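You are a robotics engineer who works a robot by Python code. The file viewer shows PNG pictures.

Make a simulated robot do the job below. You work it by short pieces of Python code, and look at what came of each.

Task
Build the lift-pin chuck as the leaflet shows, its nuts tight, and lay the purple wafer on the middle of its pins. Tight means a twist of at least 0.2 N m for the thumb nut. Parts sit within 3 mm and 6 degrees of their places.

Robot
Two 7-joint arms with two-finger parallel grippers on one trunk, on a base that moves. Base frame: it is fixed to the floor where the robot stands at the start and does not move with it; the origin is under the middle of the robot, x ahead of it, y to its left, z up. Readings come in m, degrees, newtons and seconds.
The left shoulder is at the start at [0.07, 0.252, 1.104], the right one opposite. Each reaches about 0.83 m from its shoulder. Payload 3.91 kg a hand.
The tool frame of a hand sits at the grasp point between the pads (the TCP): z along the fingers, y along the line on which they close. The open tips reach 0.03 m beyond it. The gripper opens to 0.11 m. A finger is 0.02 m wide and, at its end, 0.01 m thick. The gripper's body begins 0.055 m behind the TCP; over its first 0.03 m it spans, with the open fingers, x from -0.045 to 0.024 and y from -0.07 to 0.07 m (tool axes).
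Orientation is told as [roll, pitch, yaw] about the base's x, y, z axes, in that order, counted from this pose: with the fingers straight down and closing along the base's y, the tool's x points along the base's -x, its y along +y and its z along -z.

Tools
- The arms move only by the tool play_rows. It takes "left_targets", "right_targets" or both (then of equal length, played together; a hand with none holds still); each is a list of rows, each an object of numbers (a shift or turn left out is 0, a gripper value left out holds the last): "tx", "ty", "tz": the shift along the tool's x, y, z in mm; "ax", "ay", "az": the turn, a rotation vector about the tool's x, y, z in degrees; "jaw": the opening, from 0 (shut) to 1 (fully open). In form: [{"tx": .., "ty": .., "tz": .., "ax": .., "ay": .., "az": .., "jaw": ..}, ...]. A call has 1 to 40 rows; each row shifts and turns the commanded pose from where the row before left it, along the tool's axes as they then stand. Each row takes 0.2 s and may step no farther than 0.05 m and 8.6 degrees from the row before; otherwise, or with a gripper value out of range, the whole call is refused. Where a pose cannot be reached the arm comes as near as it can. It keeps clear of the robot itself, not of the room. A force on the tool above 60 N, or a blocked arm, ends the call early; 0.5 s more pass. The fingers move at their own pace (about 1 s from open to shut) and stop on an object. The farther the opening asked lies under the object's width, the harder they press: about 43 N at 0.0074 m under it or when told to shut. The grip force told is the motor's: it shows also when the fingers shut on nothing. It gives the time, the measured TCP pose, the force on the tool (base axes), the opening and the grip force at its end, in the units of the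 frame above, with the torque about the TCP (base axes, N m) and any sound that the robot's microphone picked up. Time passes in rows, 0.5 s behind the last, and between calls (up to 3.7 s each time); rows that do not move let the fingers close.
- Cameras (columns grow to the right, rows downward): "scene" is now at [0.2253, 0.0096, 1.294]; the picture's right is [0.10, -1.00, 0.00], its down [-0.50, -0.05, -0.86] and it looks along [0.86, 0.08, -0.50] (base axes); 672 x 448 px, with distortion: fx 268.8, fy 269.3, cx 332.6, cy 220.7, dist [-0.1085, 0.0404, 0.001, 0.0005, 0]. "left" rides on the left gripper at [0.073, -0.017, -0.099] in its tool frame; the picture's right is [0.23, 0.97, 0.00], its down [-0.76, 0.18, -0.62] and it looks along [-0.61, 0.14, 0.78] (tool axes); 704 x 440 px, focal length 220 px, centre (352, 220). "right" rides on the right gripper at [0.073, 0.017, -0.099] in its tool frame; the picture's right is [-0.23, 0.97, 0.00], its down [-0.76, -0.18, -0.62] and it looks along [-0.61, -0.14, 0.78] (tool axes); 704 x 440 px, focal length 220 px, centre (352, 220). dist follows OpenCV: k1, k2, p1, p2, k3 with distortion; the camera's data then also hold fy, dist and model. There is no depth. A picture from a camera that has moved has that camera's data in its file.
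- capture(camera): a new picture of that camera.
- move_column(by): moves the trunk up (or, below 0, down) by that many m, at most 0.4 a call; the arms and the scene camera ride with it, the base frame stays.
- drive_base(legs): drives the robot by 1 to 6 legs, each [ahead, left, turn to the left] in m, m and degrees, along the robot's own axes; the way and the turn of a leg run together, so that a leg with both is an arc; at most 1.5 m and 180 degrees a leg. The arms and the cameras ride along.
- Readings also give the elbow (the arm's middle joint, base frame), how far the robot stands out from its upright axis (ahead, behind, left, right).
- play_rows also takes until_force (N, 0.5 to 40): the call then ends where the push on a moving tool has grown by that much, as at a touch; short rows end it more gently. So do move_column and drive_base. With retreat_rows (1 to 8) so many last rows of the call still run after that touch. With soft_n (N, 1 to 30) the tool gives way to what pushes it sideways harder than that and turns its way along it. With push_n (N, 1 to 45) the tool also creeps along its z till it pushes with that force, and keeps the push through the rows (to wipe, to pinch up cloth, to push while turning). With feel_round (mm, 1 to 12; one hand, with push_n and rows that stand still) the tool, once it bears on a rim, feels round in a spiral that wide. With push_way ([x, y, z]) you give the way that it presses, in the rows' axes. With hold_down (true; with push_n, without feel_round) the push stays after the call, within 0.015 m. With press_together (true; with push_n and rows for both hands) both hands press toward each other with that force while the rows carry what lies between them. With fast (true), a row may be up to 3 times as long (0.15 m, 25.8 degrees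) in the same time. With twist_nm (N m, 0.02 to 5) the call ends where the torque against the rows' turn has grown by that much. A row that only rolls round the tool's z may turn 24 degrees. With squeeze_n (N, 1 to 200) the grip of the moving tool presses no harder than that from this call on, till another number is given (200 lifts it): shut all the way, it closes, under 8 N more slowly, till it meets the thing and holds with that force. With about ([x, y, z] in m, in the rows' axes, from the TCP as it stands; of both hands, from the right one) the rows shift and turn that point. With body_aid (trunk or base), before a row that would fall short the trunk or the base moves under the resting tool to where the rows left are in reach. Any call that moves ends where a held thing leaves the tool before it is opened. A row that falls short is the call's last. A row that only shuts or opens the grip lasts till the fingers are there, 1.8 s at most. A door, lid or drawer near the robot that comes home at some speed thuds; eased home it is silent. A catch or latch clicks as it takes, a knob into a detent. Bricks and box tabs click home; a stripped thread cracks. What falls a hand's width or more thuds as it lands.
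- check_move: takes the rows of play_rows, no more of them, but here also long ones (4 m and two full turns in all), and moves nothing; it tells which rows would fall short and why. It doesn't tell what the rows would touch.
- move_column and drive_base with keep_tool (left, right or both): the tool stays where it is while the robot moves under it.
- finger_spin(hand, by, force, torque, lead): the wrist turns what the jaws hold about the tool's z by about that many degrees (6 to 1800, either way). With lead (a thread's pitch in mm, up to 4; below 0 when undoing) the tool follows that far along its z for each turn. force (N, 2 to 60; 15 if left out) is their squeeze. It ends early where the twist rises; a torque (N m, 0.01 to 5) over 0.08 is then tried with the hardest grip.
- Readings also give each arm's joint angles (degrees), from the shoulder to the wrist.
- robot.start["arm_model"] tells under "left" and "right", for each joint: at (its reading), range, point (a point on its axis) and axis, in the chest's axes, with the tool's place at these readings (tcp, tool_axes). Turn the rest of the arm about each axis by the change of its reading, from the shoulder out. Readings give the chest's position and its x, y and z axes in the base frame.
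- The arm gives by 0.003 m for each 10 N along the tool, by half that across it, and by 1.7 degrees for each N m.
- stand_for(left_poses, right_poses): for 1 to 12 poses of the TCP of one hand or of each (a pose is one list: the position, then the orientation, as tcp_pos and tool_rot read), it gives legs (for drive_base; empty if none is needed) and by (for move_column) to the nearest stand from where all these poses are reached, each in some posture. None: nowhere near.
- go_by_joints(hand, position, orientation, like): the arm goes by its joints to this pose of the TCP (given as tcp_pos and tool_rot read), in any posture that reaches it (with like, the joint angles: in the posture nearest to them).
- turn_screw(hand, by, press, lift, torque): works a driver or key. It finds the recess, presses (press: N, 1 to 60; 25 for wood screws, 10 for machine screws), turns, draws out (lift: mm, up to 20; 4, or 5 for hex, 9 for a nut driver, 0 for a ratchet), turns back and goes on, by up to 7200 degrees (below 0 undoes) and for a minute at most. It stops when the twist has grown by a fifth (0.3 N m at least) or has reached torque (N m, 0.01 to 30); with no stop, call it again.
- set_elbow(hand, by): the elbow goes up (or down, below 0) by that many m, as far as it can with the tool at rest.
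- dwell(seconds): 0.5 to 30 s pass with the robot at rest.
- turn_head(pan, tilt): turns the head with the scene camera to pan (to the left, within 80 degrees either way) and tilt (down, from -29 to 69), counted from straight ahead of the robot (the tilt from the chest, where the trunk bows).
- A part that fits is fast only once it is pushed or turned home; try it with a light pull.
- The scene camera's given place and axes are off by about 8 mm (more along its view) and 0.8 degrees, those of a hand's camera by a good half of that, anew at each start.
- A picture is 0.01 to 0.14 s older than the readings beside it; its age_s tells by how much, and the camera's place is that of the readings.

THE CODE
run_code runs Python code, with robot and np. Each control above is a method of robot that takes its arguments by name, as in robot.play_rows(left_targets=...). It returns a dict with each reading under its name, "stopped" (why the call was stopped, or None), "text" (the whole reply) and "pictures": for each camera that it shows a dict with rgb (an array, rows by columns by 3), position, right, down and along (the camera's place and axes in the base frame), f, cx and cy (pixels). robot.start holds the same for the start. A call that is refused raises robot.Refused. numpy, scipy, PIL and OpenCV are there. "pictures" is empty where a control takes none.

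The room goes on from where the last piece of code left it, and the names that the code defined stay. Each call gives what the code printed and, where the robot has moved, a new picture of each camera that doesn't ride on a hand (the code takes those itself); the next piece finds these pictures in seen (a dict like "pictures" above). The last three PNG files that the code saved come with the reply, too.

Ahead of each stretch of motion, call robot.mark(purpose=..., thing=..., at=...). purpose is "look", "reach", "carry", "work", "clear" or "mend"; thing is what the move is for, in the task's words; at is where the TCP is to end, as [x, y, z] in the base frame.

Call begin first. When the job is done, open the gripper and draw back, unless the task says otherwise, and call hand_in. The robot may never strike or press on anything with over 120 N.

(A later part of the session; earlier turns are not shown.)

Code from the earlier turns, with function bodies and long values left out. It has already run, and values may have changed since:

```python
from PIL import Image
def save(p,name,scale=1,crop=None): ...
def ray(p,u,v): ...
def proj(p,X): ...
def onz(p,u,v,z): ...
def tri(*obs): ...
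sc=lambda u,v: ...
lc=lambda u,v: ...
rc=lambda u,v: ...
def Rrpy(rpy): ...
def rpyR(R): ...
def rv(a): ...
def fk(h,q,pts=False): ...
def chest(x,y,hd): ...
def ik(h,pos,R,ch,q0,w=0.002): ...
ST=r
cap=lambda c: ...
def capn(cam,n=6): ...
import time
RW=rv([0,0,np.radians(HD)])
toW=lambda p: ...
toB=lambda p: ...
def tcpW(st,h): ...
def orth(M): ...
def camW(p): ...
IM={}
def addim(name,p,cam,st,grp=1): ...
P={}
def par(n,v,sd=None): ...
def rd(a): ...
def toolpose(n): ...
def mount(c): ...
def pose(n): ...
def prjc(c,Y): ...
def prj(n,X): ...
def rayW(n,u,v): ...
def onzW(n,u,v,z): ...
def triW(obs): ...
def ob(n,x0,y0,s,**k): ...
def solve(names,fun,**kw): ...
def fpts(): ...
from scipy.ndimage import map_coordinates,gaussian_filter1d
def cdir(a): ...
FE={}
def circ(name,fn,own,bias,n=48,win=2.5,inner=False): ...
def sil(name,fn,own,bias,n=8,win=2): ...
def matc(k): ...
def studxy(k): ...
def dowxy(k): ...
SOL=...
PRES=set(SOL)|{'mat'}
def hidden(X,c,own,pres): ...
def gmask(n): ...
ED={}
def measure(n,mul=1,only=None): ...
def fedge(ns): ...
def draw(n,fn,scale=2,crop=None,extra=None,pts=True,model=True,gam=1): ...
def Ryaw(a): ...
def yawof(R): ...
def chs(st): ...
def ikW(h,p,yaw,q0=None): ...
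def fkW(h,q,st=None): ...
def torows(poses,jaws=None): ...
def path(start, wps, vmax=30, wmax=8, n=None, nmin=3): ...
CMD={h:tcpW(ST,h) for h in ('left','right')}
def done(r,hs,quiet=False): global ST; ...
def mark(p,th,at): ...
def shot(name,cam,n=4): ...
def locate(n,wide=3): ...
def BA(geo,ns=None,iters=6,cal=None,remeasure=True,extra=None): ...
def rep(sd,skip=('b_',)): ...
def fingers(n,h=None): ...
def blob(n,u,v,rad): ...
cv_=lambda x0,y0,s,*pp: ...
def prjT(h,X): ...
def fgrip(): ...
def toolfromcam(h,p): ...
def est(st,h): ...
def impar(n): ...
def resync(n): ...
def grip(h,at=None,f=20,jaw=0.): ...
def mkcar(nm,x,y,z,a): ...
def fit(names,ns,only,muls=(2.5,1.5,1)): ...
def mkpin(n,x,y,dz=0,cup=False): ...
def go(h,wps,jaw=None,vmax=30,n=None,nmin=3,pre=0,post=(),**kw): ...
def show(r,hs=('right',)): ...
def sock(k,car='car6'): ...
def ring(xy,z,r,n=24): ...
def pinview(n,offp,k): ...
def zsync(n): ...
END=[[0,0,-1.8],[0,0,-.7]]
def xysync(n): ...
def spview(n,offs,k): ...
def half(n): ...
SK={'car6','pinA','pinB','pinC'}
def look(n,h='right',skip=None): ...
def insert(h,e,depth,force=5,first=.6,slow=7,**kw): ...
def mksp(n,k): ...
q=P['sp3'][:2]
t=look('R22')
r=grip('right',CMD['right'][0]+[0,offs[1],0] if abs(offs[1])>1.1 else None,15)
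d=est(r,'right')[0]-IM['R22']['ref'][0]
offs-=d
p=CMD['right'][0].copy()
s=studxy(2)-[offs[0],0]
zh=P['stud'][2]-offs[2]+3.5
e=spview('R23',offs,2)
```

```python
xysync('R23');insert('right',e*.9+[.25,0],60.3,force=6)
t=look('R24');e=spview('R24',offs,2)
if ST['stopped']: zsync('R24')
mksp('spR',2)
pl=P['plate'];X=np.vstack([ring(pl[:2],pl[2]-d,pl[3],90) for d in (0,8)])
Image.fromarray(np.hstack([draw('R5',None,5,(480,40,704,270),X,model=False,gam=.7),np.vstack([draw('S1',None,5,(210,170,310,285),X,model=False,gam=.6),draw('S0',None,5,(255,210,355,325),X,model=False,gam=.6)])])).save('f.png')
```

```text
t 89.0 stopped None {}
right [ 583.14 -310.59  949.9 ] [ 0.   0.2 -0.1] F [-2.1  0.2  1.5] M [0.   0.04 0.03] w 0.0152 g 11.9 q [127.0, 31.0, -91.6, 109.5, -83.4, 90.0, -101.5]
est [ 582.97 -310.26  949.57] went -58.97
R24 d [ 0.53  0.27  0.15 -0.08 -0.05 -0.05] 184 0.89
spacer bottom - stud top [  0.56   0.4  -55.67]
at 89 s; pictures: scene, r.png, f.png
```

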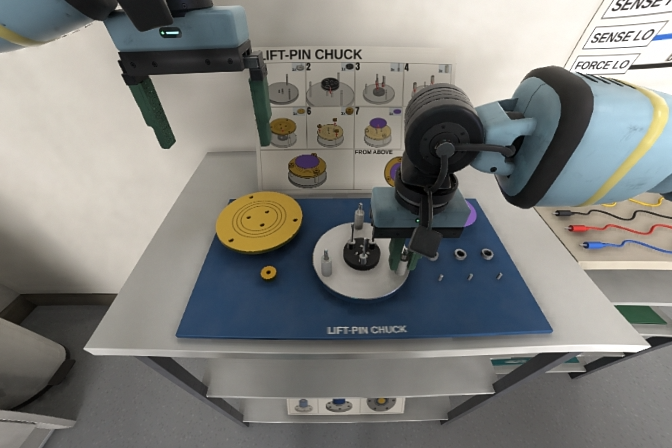

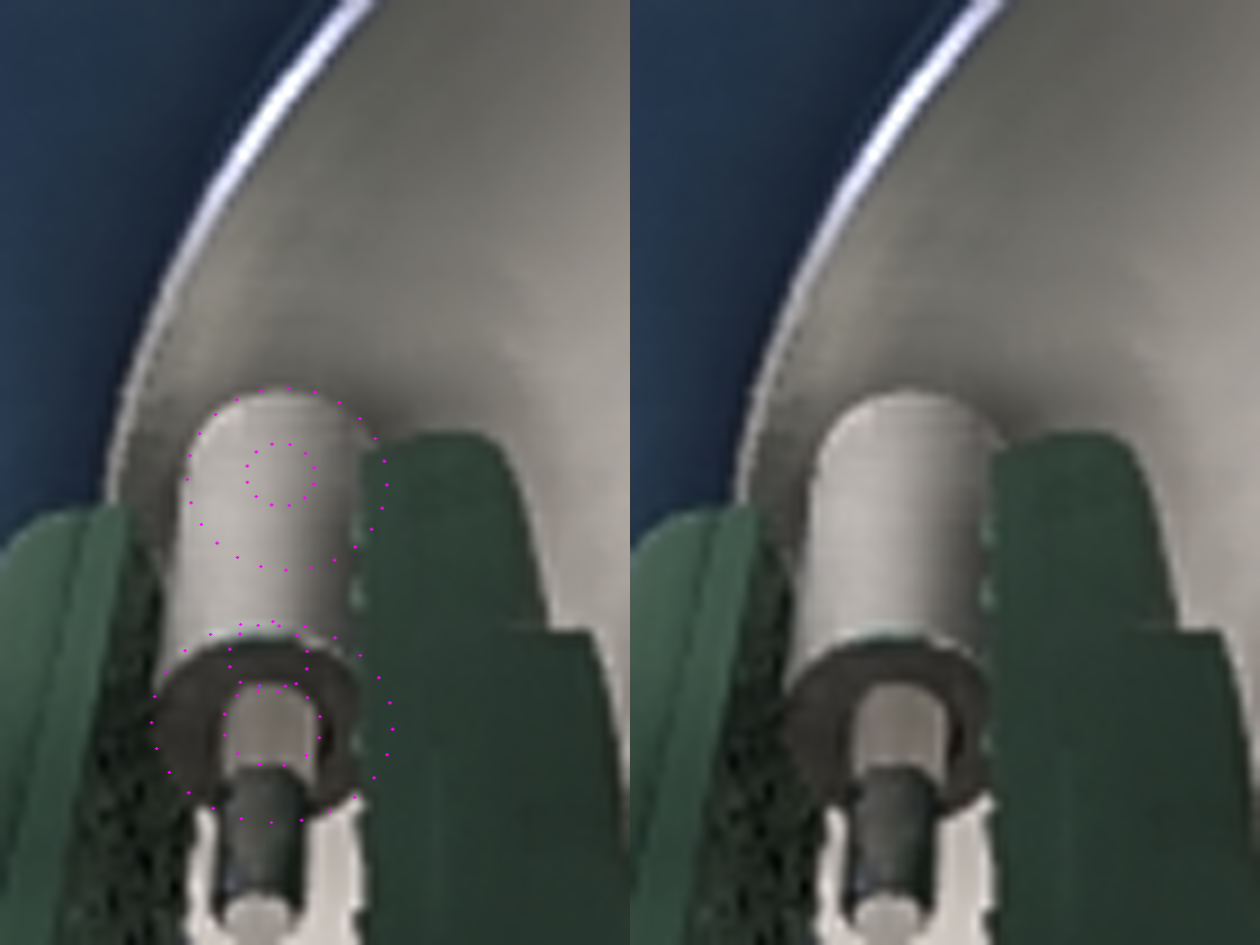

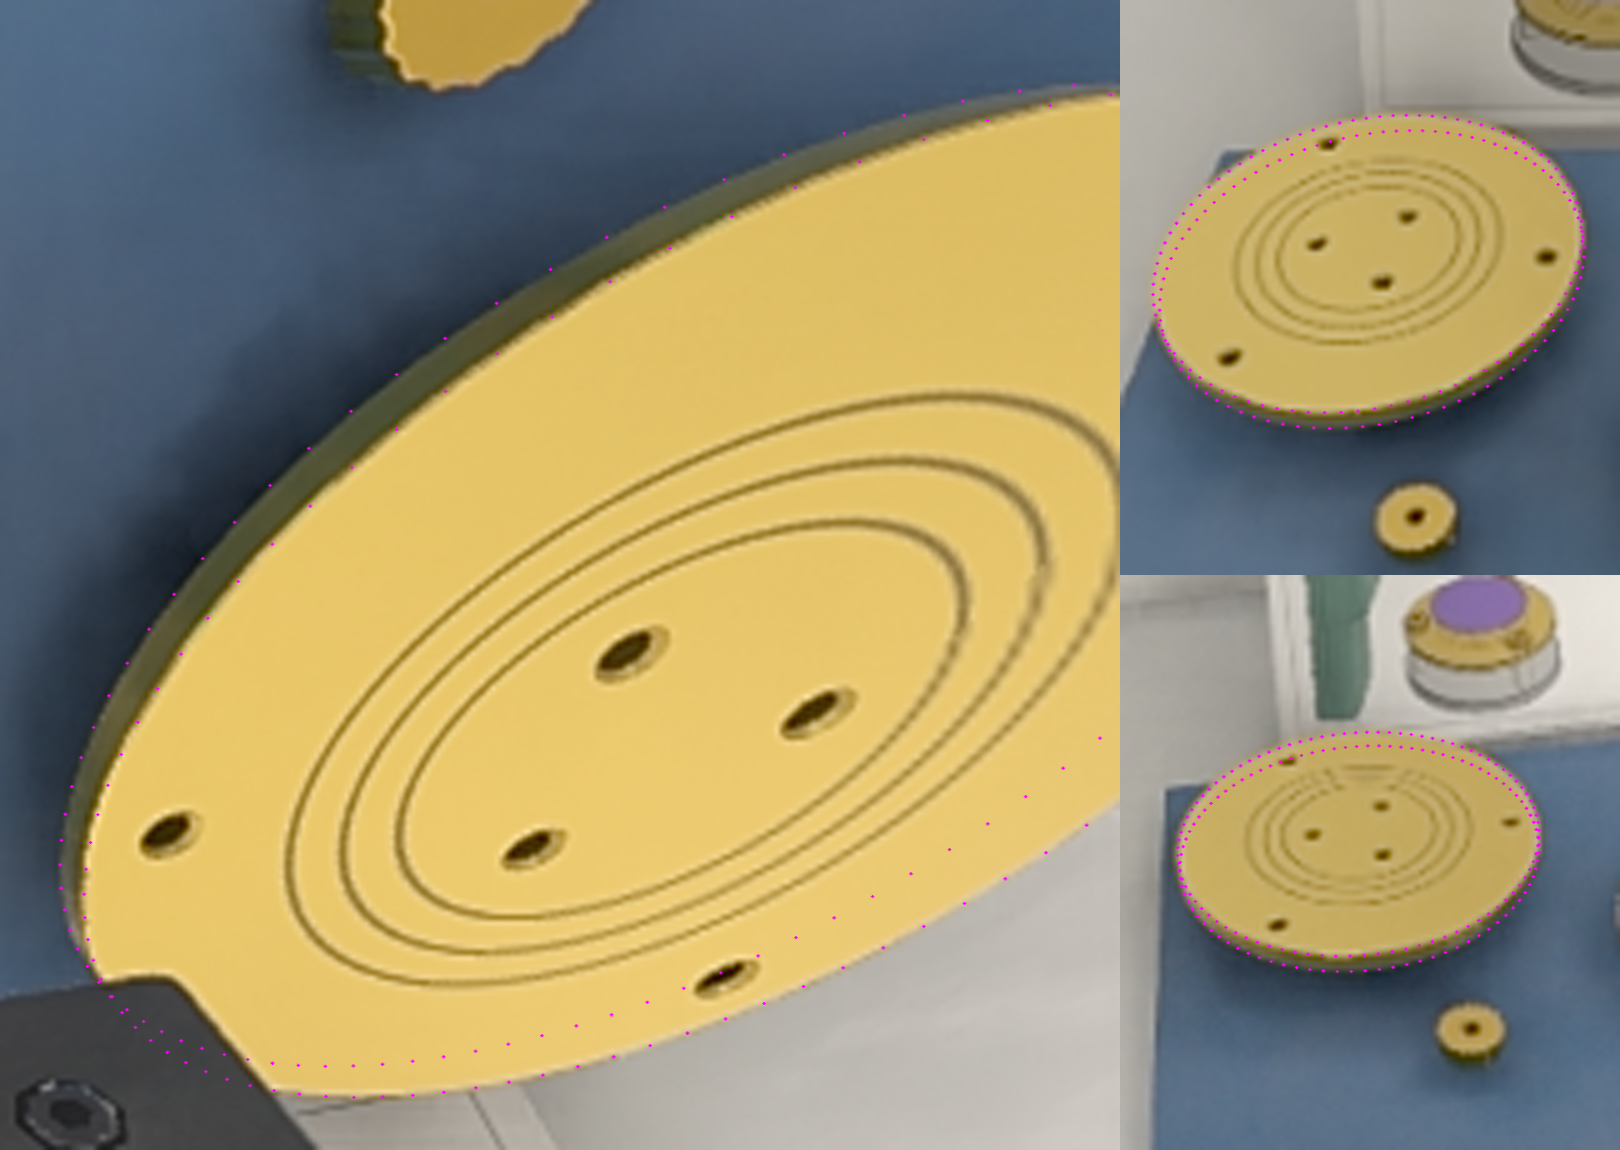

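```python
TILT=12;OPEN=dict(right=60.,left=86.);ZC=17.
def platehand(h,c,al,gap=0):
    # c: centre of the plate's underside
    a=np.r_[cdir(al),0];sg=-1 if h=='right' else 1
    R=rd(np.cross([0,0,1],a)*TILT*sg)@Ryaw(al)
    cp=np.array(c,float)+sg*a*(np.sqrt(78**2-(OPEN[h]/2+.4)**2)+gap)
    return cp-R@[sg*9.5,0,ZC],R
c0=np.r_[P['plate'][:2],P['plate'][2]-8];c1=np.r_[P['base'][:2],P['base'][2]+35.8];A0=50.;A1=A0-(P['plate_h'][0]-120-P['stud'][0]);print(c0,c1,A1)
for h in ('right','left'):
    q=np.array(ST[h+'_joint angles'])
    for c,al in ((c0+[0,0,50],A0),(c0,A0),(c0+[0,0,88],A0),(c1+[0,0,60],A1),(c1,A1)):
        p,R=platehand(h,c,al);q,e=ik(h,toB(p),RW@R,chs(ST),q);print(h,p.round(1),R[:,2].round(2),q.round(),round(e,4))
pr=platehand('right',c0+[0,0,45],A0,5);pl_=platehand('left',c0+[0,0,45],A0,5);p=CMD['right'][0].copy()
psR=path(CMD['right'],[(np.r_[p[:2],1000],0),([588,-280,1018],rd([2,-2,0])@Ryaw(10)),([615,-175,1016],rd([7,-6,0])@Ryaw(42)),(pr[0]+[-1,-2,25],pr[1]),pr],vmax=24)
psL=path(CMD['left'],[([715,-22,1085],rd([-6,5,0])@Ryaw(35)),pl_],vmax=24);print(len(psR),len(psL))
psL+=[psL[-1]]*(len(psR)-len(psL))
JR=[None]*len(psR);JR[8]=OPEN['right'];JL=[None]*len(psR);JL[1]=OPEN['left']
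print(robot.check_move(right_targets=torows(psR,JR),left_targets=torows(psL,JL))['text'])
ex={h:[platehand(h,c,al) for c,al in ((c0,A0),(c0+[0,0,88],A0),((c0+c1)/2+[0,0,75],(A0+A1)/2),(c1+[0,0,60],A1),(c1,A1))] for h in OPEN}
print(robot.check_move(right_targets=torows(psR+ex['right'],JR+[None]*5),left_targets=torows(psL+ex['left'],JL+[None]*5))['text'])
print(est(ST,'left')[0],CMD['left'][0],toolpose('L13')[0])
```

```text
[690.0632 -72.5362 910.6582] [ 615.7442 -252.9625  937.8412] 25.02650317397738
right [ 635.6 -137.4  975.3] [ 0.13  0.16 -0.98] [ 128.    6.  -90.   85.  -87.   81. -150.] 0.0
right [ 635.6 -137.4  925.3] [ 0.13  0.16 -0.98] [ 124.    6.  -93.   86.  -92.   77. -149.] 0.0
right [ 635.6 -137.4 1013.3] [ 0.13  0.16 -0.98] [ 132.    6.  -88.   83.  -84.   84. -151.] 0.0
right [ 539.  -288.8 1012.5] [ 0.19  0.09 -0.98] [ 135.   32.  -87.  123.  -84.   87. -114.] 0.0
right [ 539.  -288.8  952.5] [ 0.19  0.09 -0.98] [ 129.   33.  -92.  125.  -93.   83. -112.] 0.0
left [740.  -13.1 975.3] [-0.13 -0.16 -0.98] [129.  28. -97.  64. -69.  93. -94.] 0.0
left [740.  -13.1 925.3] [-0.13 -0.16 -0.98] [124.  28. -96.  65. -73.  89. -94.] 0.0
left [ 740.   -13.1 1013.3] [-0.13 -0.16 -0.98] [133.  27. -97.  61. -67.  96. -94.] 0.0
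left [ 686.1 -220.1 1012.5] [-0.19 -0.09 -0.98] [ 133.    2.  -96.   57.  -64.   95. -100.] 0.0
left [ 686.1 -220.1  952.5] [-0.19 -0.09 -0.98] [127.   3. -96.  60. -69.  91. -99.] 0.0
16 14
every row is in reach
every row is in reach
[ 626.5088  -66.7296 1130.2458] [ 627.9022  -67.1606 1129.6   ] [ 627.4003  -66.7226 1130.6036]
at 89 s; pictures: scene
```

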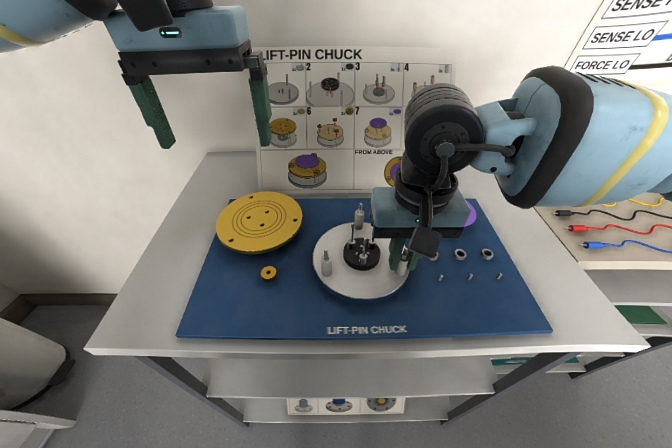

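```python
mark('clear','white spacer',p+[0,0,50]);done(robot.play_rows(right_targets=[{'jaw':28/110}],squeeze_n=200),('right',))
mark('reach','gold top plate',platehand('right',c0,A0)[0])
HH=('right','left')
r=done(robot.play_rows(right_targets=torows(psR,JR),left_targets=torows(psL,JL),squeeze_n=200),HH);CMD['right']=psR[-1];CMD['left']=psL[-1]
print(look('R25')-CMD['right'][0],look('L25','left')-CMD['left'][0]);look('S25','scene')
draw('R25','r.png',2,gam=.7);draw('L25','l.png',2,gam=.7)
```

```text
t 89.5 stopped None {'left_mean force': [-0.04, -0.28, -0.18], 'right_mean force': [-0.59, -0.38, 0.71]}
right [ 584.53 -310.47  947.1 ] [ 0.   0.2 -0.1] F [-0.4 -0.5 -0.4] M [ 0.02 -0.03  0.01] w 0.0282 g 0.0 q [126.8, 31.0, -91.7, 109.4, -83.6, 89.8, -101.6]
t 93.0 stopped None {}
right [ 632.46 -140.08  970.3 ] [ -0.1 -11.8  50. ] F [0.1 0.6 0.2] M [0.03 0.02 0.  ] w 0.0604 g 0.0 q [125.8, 6.7, -87.8, 86.9, -90.3, 82.9, -149.3]
left [743.48  -8.93 971.9 ] [ 0.2 12.  50.2] F [-0.3  0.4 -0.1] M [ 0.02 -0.01 -0.02] w 0.0859 g 0.1 q [128.2, 27.8, -95.2, 62.9, -70.8, 93.3, -94.4]
R25 d [ 0.03 -0.61  0.08  0.06 -0.02  0.  ] 205 0.79
L25 d [1.14 0.38 0.46 0.01 0.09 0.02] 128 0.66
[-0.5289 -0.2815 -0.264 ] [0.7556 0.8536 2.0192]
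S25 d [ 0.04 -0.17 -0.01  0.02 -0.02 -0.01] 295 0.61
at 93 s; pictures: scene, r.png, l.png
```

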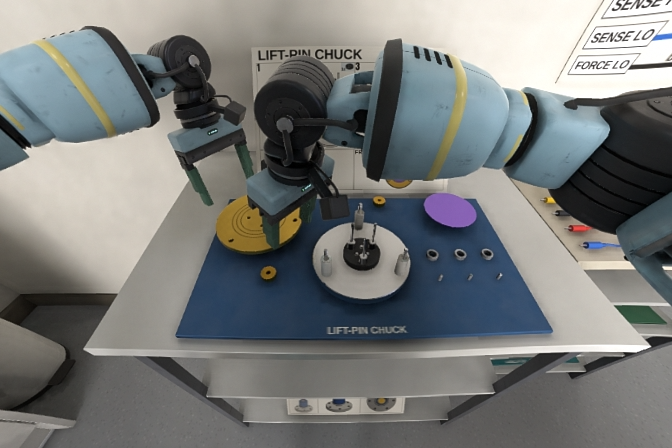

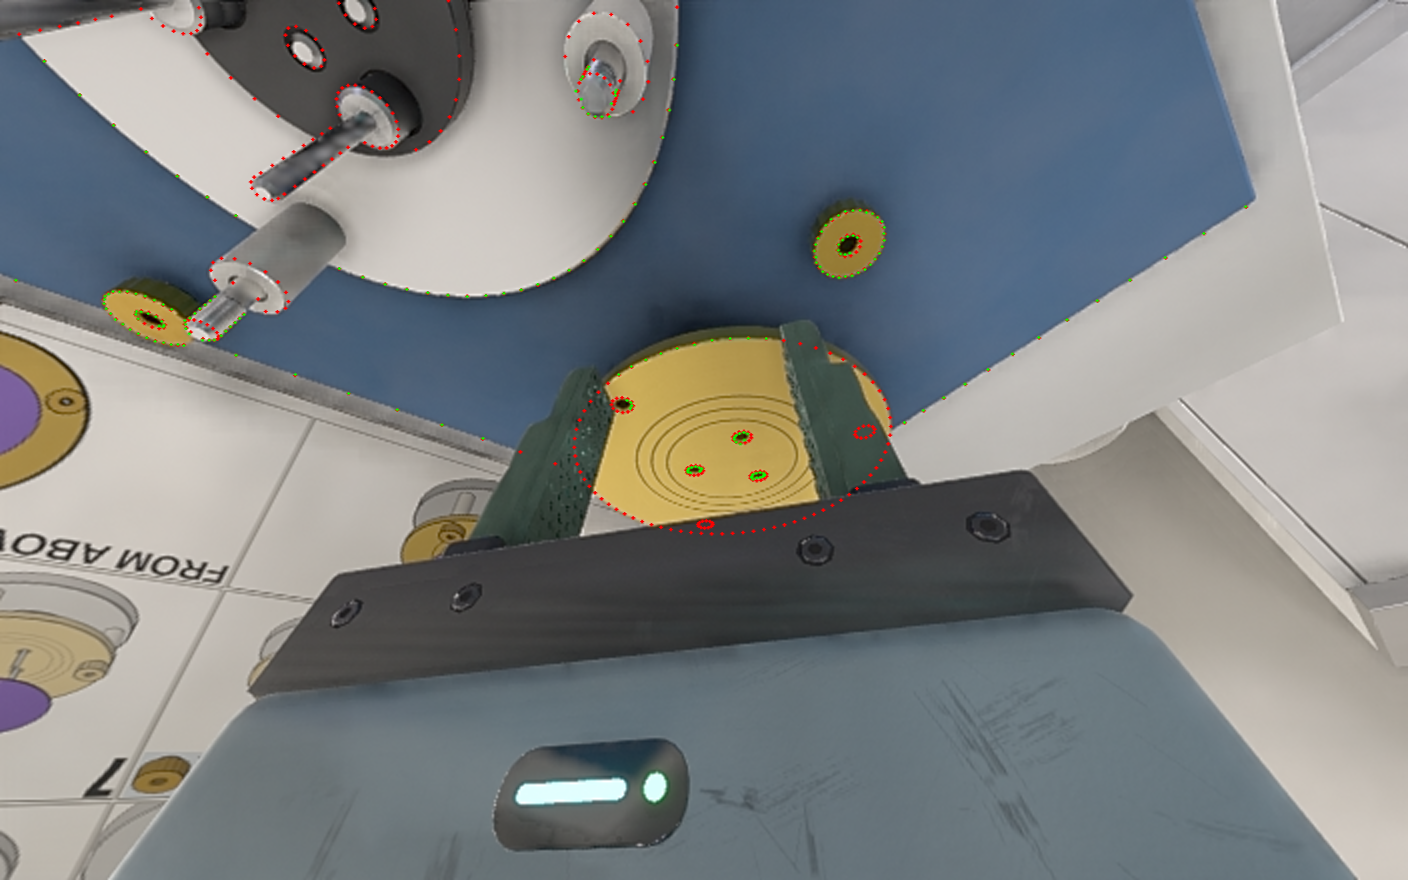

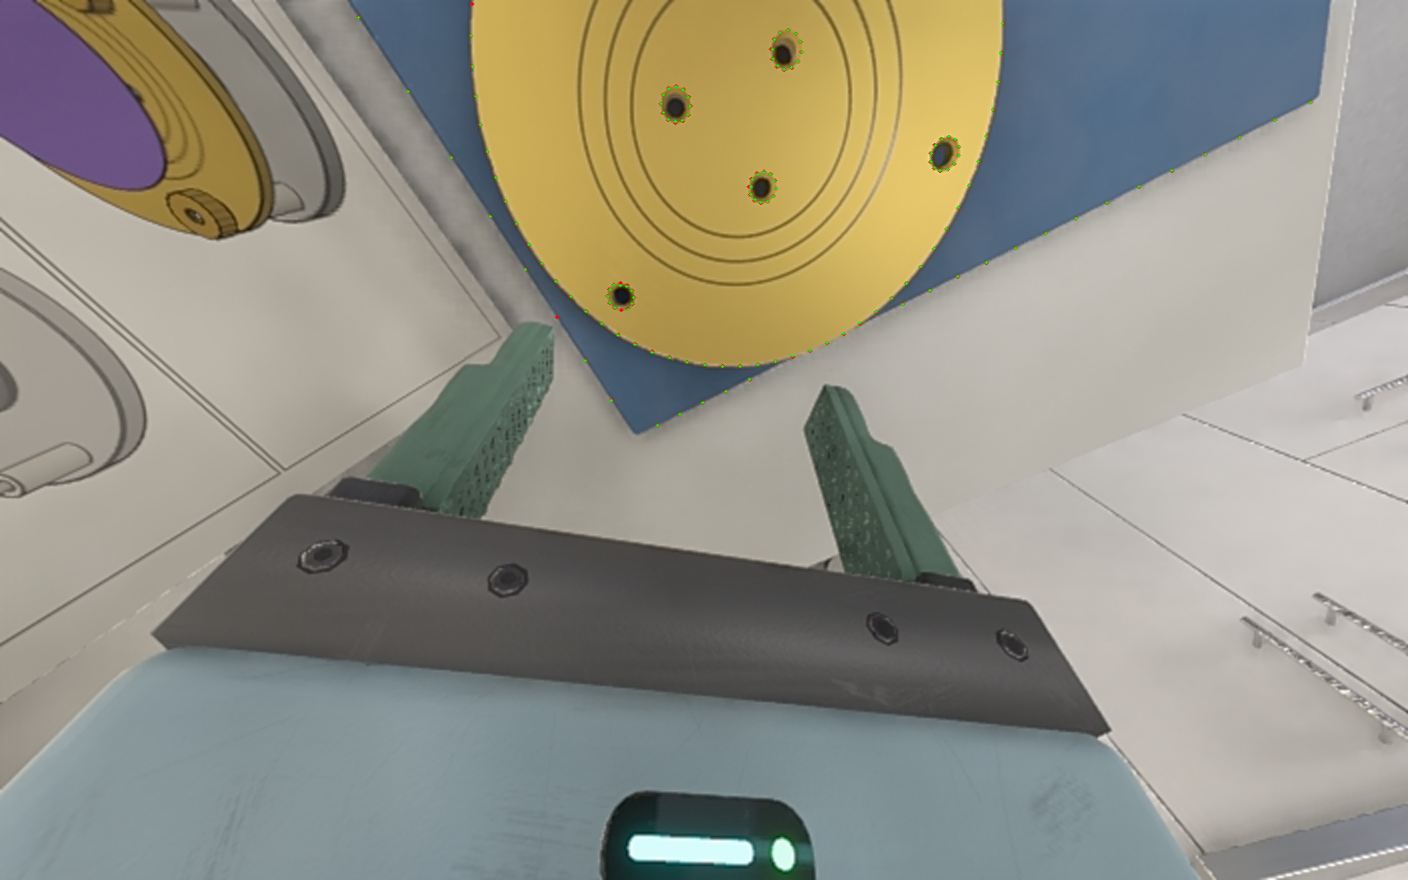

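```python
_measure=measure
def measure(n,mul=1,only=None):
    lines={k:FE.pop(k) for k in list(FE) if FE[k].get('line')}
    try: _measure(n,mul,only)
    finally: FE.update(lines)
    d=IM[n];im=d['rgb'][...,:2].mean(2);M=gmask(n);c,cR=pose(n);Hh,Ww=M.shape
    for fn,f in lines.items():
        if f['own'] not in d['pres'] or (only and f['own'] not in only) or f['own'] in d.get('skip',()): continue
        s=f['s'];X=f['g'](s,c);p=prj(n,X);t=prj(n,f['g'](s+1e-3,c))-p;t/=np.linalg.norm(t,axis=1)[:,None]+1e-12;N=np.stack([-t[:,1],t[:,0]],1)
        ctr=X.mean(0);sep=np.abs(((prj(n,X+(X-ctr)/np.linalg.norm(X-ctr,axis=1)[:,None]*6)-p)*N).sum(1))
        ok=(p[:,0]>4)&(p[:,0]<Ww-5)&(p[:,1]>4)&(p[:,1]<Hh-5)&(((X-c)@cR)[:,2]>20)&~hidden(X,c,f['own'],d['pres']-{f['own']})&(sep>3)
        ok[ok]&=M[p[ok,1].round().astype(int),p[ok,0].round().astype(int)]==0
        if ok.sum()<2: continue
        s,p,N,t,sep=s[ok],p[ok],N[ok],t[ok],sep[ok];w=f['win']*mul;k=np.arange(-w-2,w+2.01,.125);pr=0
        for o in (-1.4,-.7,0,.7,1.4):
            Q=p[:,None]+k[None,:,None]*N[:,None]+o*t[:,None];pr=pr+map_coordinates(im,[Q[...,1],Q[...,0]],order=1,mode='nearest')/5
        g=gaussian_filter1d(pr-pr.mean(1,keepdims=True),7,axis=1,order=2,mode='nearest')*64;g*=np.abs(k)[None]<=np.minimum(w,sep/2)[:,None]
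        j=g.argmax(1);good=(g.max(1)>3)&(np.abs(k[j])<np.minimum(w,sep/2)-.13)
        if good.sum()>1: ED[n].append((fn,s[good],(p+k[j][:,None]*N)[good],N[good]))
rr=[np.linalg.norm(onzW('L25',u_/2,v_/2,P['plate'][2])[:2]-P['plate'][:2]) for u_,v_ in ((740,237),(740,261),(740,285))];print(rr)
par('rings',rr,1)
for i in range(3): circ('ring%d'%i,lambda i=i:(*P['plate'][:3],P['rings'][i]),'plate','line',40,2);FE['ring%d'%i]['line']=True
for k in range(3):   # holes: countersink edge, only seen from steeply above
    for nm in ('plH%d'%k,'plh%d'%k):
        FE[nm]['sel']=lambda s,c,nm=nm:np.full(len(s),(lambda d:d[2]>1.1*np.linalg.norm(d[:2]) and d[2]<200)(c-FE[nm]['g'](s,c).mean(0)))
for n in IM:
    if n in ('R8','R9','R11','R12','R14','R15'): IM[n]['hide']=[[(330,160),(362,160),(362,200),(330,200)]]
    if n in ('R17','R18','R20','R21','R23','R24'): IM[n]['hide']=[[(332,163),(362,163),(362,215),(330,215)]]
    if n in ('R14','R15','S13','L13'): IM[n]['skip']=set(SK)
t0=time.time();sd=BA(['mat','plate','plate_h','rings','wafer','base','stud','nut','nut1','nut2','sp','sp1','sp2','sp3','car','car6','pin','pin1','pin2','pin3'],iters=4);print(time.time()-t0);rep(sd,('b_','d_'))
for n in ('L25','R25','S25'): print(n,P['d_'+n].round(2))
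```

```text
[np.float64(33.35963008370977), np.float64(40.89865030014349), np.float64(48.79320922984991)]
14.075111150741577
mat [ 622.43 -252.38  886.59    0.24  162.66  269.47] +- [19.76  0.13  0.08  0.05 19.74  0.22]
plate [689.82 -72.39 919.    78.11] +- [0.17 0.16 0.12 0.08]
plate_h [145.26  66.11  20.06   4.74   4.5 ] +- [0.11 0.13 0.08 0.08 0.06]
rings [32.96 40.64 48.16] +- [0.05 0.06 0.06]
wafer [ 722.75 -434.54  911.23   50.04] +- [0.19 0.19 0.12 0.11]
base [ 615.56 -252.78  901.88   79.97] +- [0.07 0.05 0.08 0.07]
stud [  0.24  66.12 958.04   2.89   3.1    2.4 ] +- [0.05 0.05 0.1  0.02 0.02 1.  ]
nut [900.58  12.26   4.01] +- [0.11 0.03 0.05]
nut1 [ 583.96 -103.67] +- [0.14 0.13]
nut2 [ 761.71 -301.52] +- [0.15 0.14]
sp [921.97   8.15   3.3 ] +- [0.07 0.03 0.03]
sp1 [ 577.94 -378.07] +- [0.13 0.11]
sp2 [ 578.14 -428.13] +- [0.16 0.15]
sp3 [ 578.31 -478.19] +- [0.19 0.19]
car [ 702.25 -379.81  898.32   30.01] +- [0.14 0.14 0.13 0.06]
car6 [ 615.21 -253.06  914.19    0.19] +- [0.08 0.06 0.11 0.12]
pin [949.22   1.85 907.78   6.11] +- [0.1  0.02 0.06 0.03]
pin1 [ 626.03 -377.8    -0.  ] +- [0.13 0.11 0.01]
pin2 [ 626.23 -427.75    0.  ] +- [0.16 0.15 0.01]
pin3 [ 626.41 -477.76   -0.  ] +- [0.19 0.18 0.01]
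m_scene [-3.37 13.23  7.94  1.08  0.09  0.14] +- [0.55 0.51 0.99 0.1  0.07 0.04]
m_left [ 4.58 -2.51  3.01 -0.08  0.13 -0.18] +- [0.14 0.19 0.26 0.07 0.06 0.05]
m_right [ 5.6   0.29  0.73 -0.49 -0.58 -0.06] +- [0.13 0.16 0.22 0.04 0.04 0.04]
k_scene [269.08 332.04 220.99] +- [0.44 0.29 0.52]
k_left [219.53 351.45 219.27] +- [0.25 0.21 0.25]
k_right [219.54 351.41 219.38] +- [0.14 0.11 0.17]
odo [-0.08  0.22 -0.02] +- [0.61 0.8  0.06]
scr [ 22.87 -63.64  25.16  45.82] +- [0.29 0.28 0.15 0.25]
fing [ 9.41 55.53 29.82] +- [0.12 0.15 0.32]
L25 [0.75 0.51 0.46 0.02 0.02 0.01]
R25 [-0.06 -0.52 -0.13  0.03  0.01  0.03]
S25 [ 0.09 -0.04  0.02  0.01  0.   -0.01]
at 93 s; pictures: none, as the robot has not moved
```

```python
mkcar('car7',*P['car6']);ns=['R16','R17','R19','R20','R21','R23','R24','R25','R18']
old={n:(set(IM[n]['pres']),set(IM[n]['skip'])) for n in ns}
for n in ns: IM[n]['pres']=IM[n]['pres']-{'car6'}|{'car7'};IM[n]['skip']={'spL','spF','spR'}
fit(['car7','pinA','pinB','pinC'],ns,{'car7','pinA','pinB','pinC'},(1.5,1,1))
PRES.discard('car6');PRES.add('car7');SK={'spL','spF','spR'}
for nm,k in (('pinA',0),('pinC',1),('pinB',2)): print(nm,(P[nm][:2]-P['base'][:2]-20*cdir(P['stud'][0]+60+120*k)).round(2),P['pin'][0]+P[nm][2])
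pl=P['plate'];X=np.vstack([ring(pl[:2]+20*cdir(P['plate_h'][0]+60+120*k),pl[2]-2,2.75,12) for k in range(3)]+[ring(pl[:2]+66.1*cdir(P['plate_h'][0]+120*k),pl[2]-1.3,3.3,12) for k in range(3)])
draw('L25','l.png',7,(295,5,495,165),X,model=False)
Image.fromarray(np.hstack([draw('R20',None,7,(270,0,380,115),gam=.7),draw('R25',None,7,(110,0,220,115),gam=.7)])).save('f.png')
```

```text
{'car7': array([ 615.22, -252.68,  914.3 ,   -3.7 ]), 'pinA': array([ 625.54, -235.71,   18.94]), 'pinB': array([ 624.99, -269.82,   19.1 ]), 'pinC': array([ 594.98, -252.35,   18.98])} 1033 1.01
pinA [ 0.04 -0.29] 968.1586422071974
pinC [-0.58  0.51] 968.1977423761892
pinB [-0.64  0.24] 968.3179673008402
at 93 s; pictures: l.png, f.png
```

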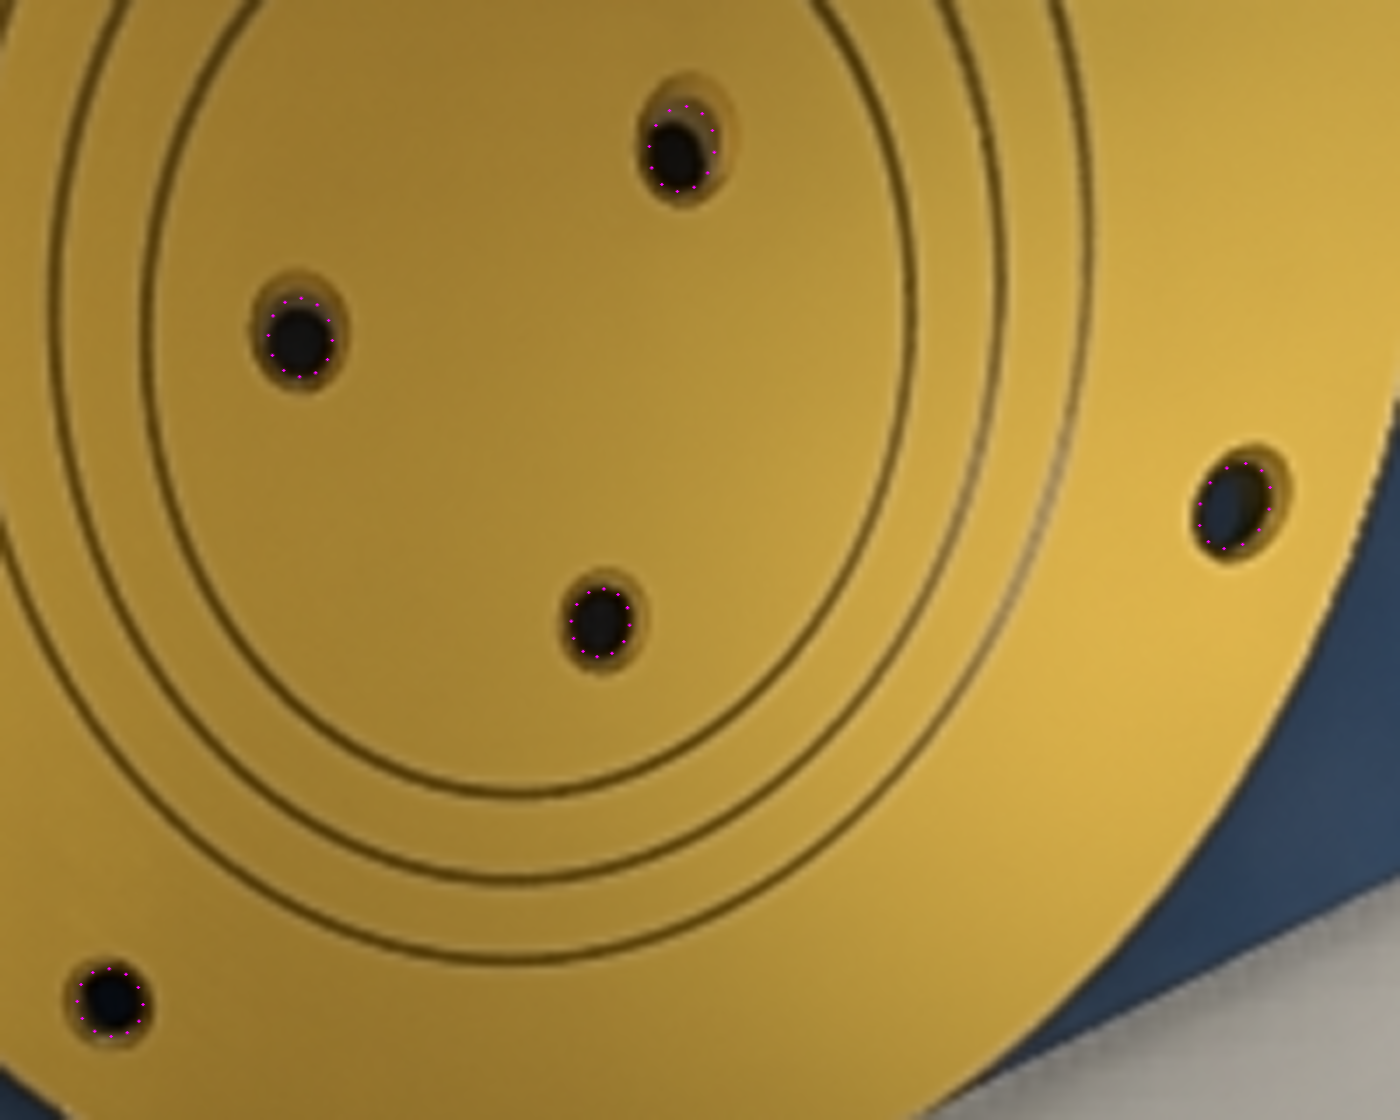

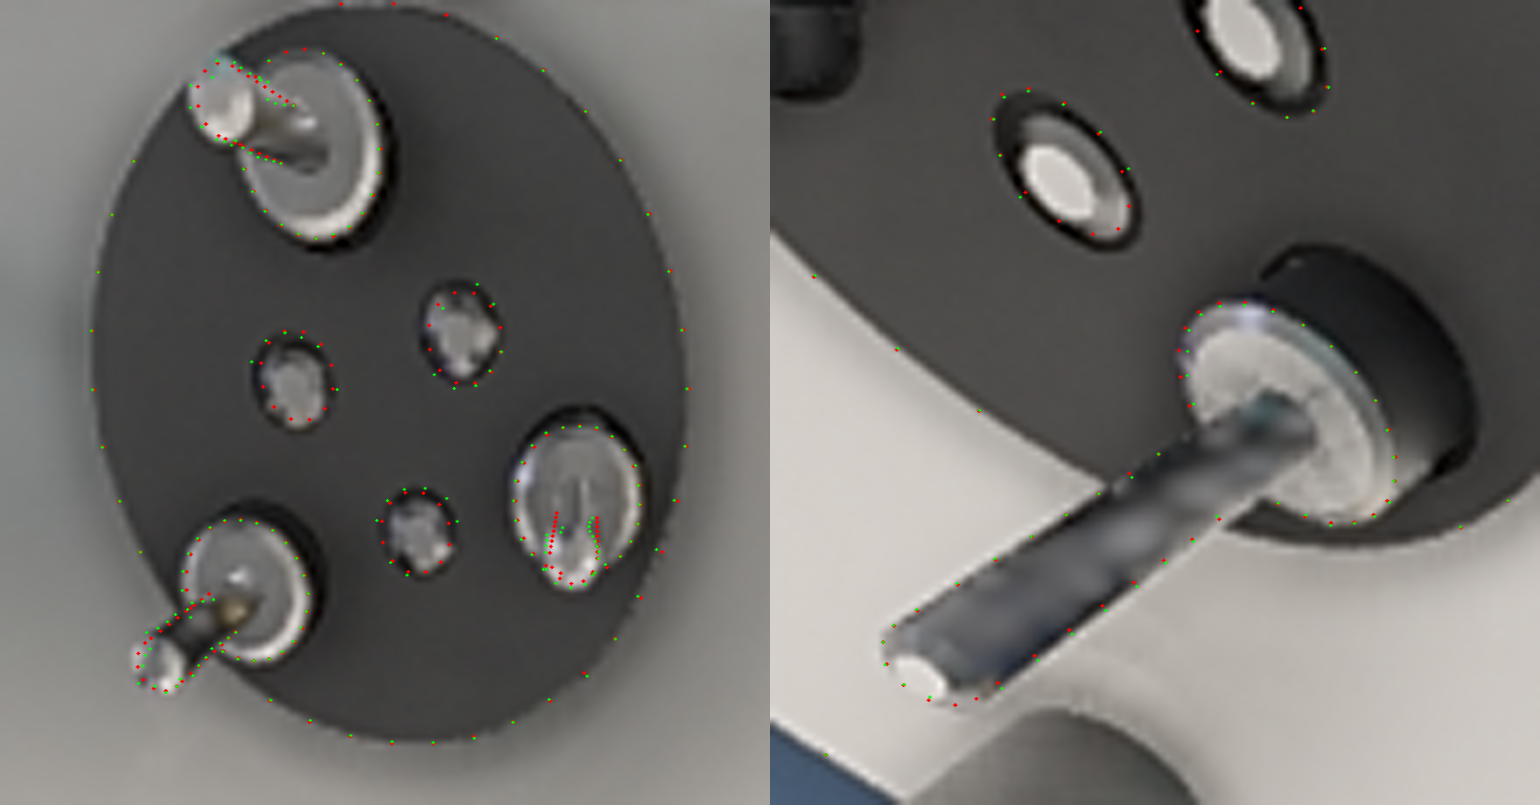

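```python
c0=np.r_[P['plate'][:2],P['plate'][2]-8];A1=A0-(P['plate_h'][0]-120-P['stud'][0])
half('R25');half('L25')
ps={h:path(CMD[h],[platehand(h,c0+[0,0,14],A0,5.5),platehand(h,c0+[0,0,2],A0,3.5),platehand(h,c0,A0,1.5)],n=6)+[platehand(h,c0,A0,.4)] for h in HH}
r=done(robot.play_rows(right_targets=torows(ps['right']),left_targets=torows(ps['left'])),HH)
for h in HH: CMD[h]=ps[h][-1]
print(look('R26')-CMD['right'][0],look('L26','left')-CMD['left'][0])
draw('R26','r.png',2,gam=.6,model=False);draw('L26','l.png',2,gam=.7)
```

```text
t 94.7 stopped None {}
right [ 634.93 -136.95  924.3 ] [ -0.  -11.8  50.2] F [-1.8 -2.1 -0.5] M [-0.02 -0.    0.07] w 0.0604 g 0.4 q [121.9, 6.1, -90.6, 86.2, -93.9, 79.5, -149.5]
left [738.91 -12.5  925.7 ] [ 0.2 12.  50.2] F [-0.6  0.2  0.3] M [0.   0.   0.01] w 0.0859 g 0.0 q [124.0, 28.5, -95.9, 65.2, -72.9, 88.8, -93.7]
R26 d [ 0.4  -0.44  0.19 -0.02  0.08 -0.  ] 183 1.01
L26 d [0.69 0.29 0.42 0.2  0.06 0.12] 178 0.76
[ 0.3673 -0.5308 -0.5951] [-0.2542  0.4407  0.1459]
at 95 s; pictures: scene, r.png, l.png
```

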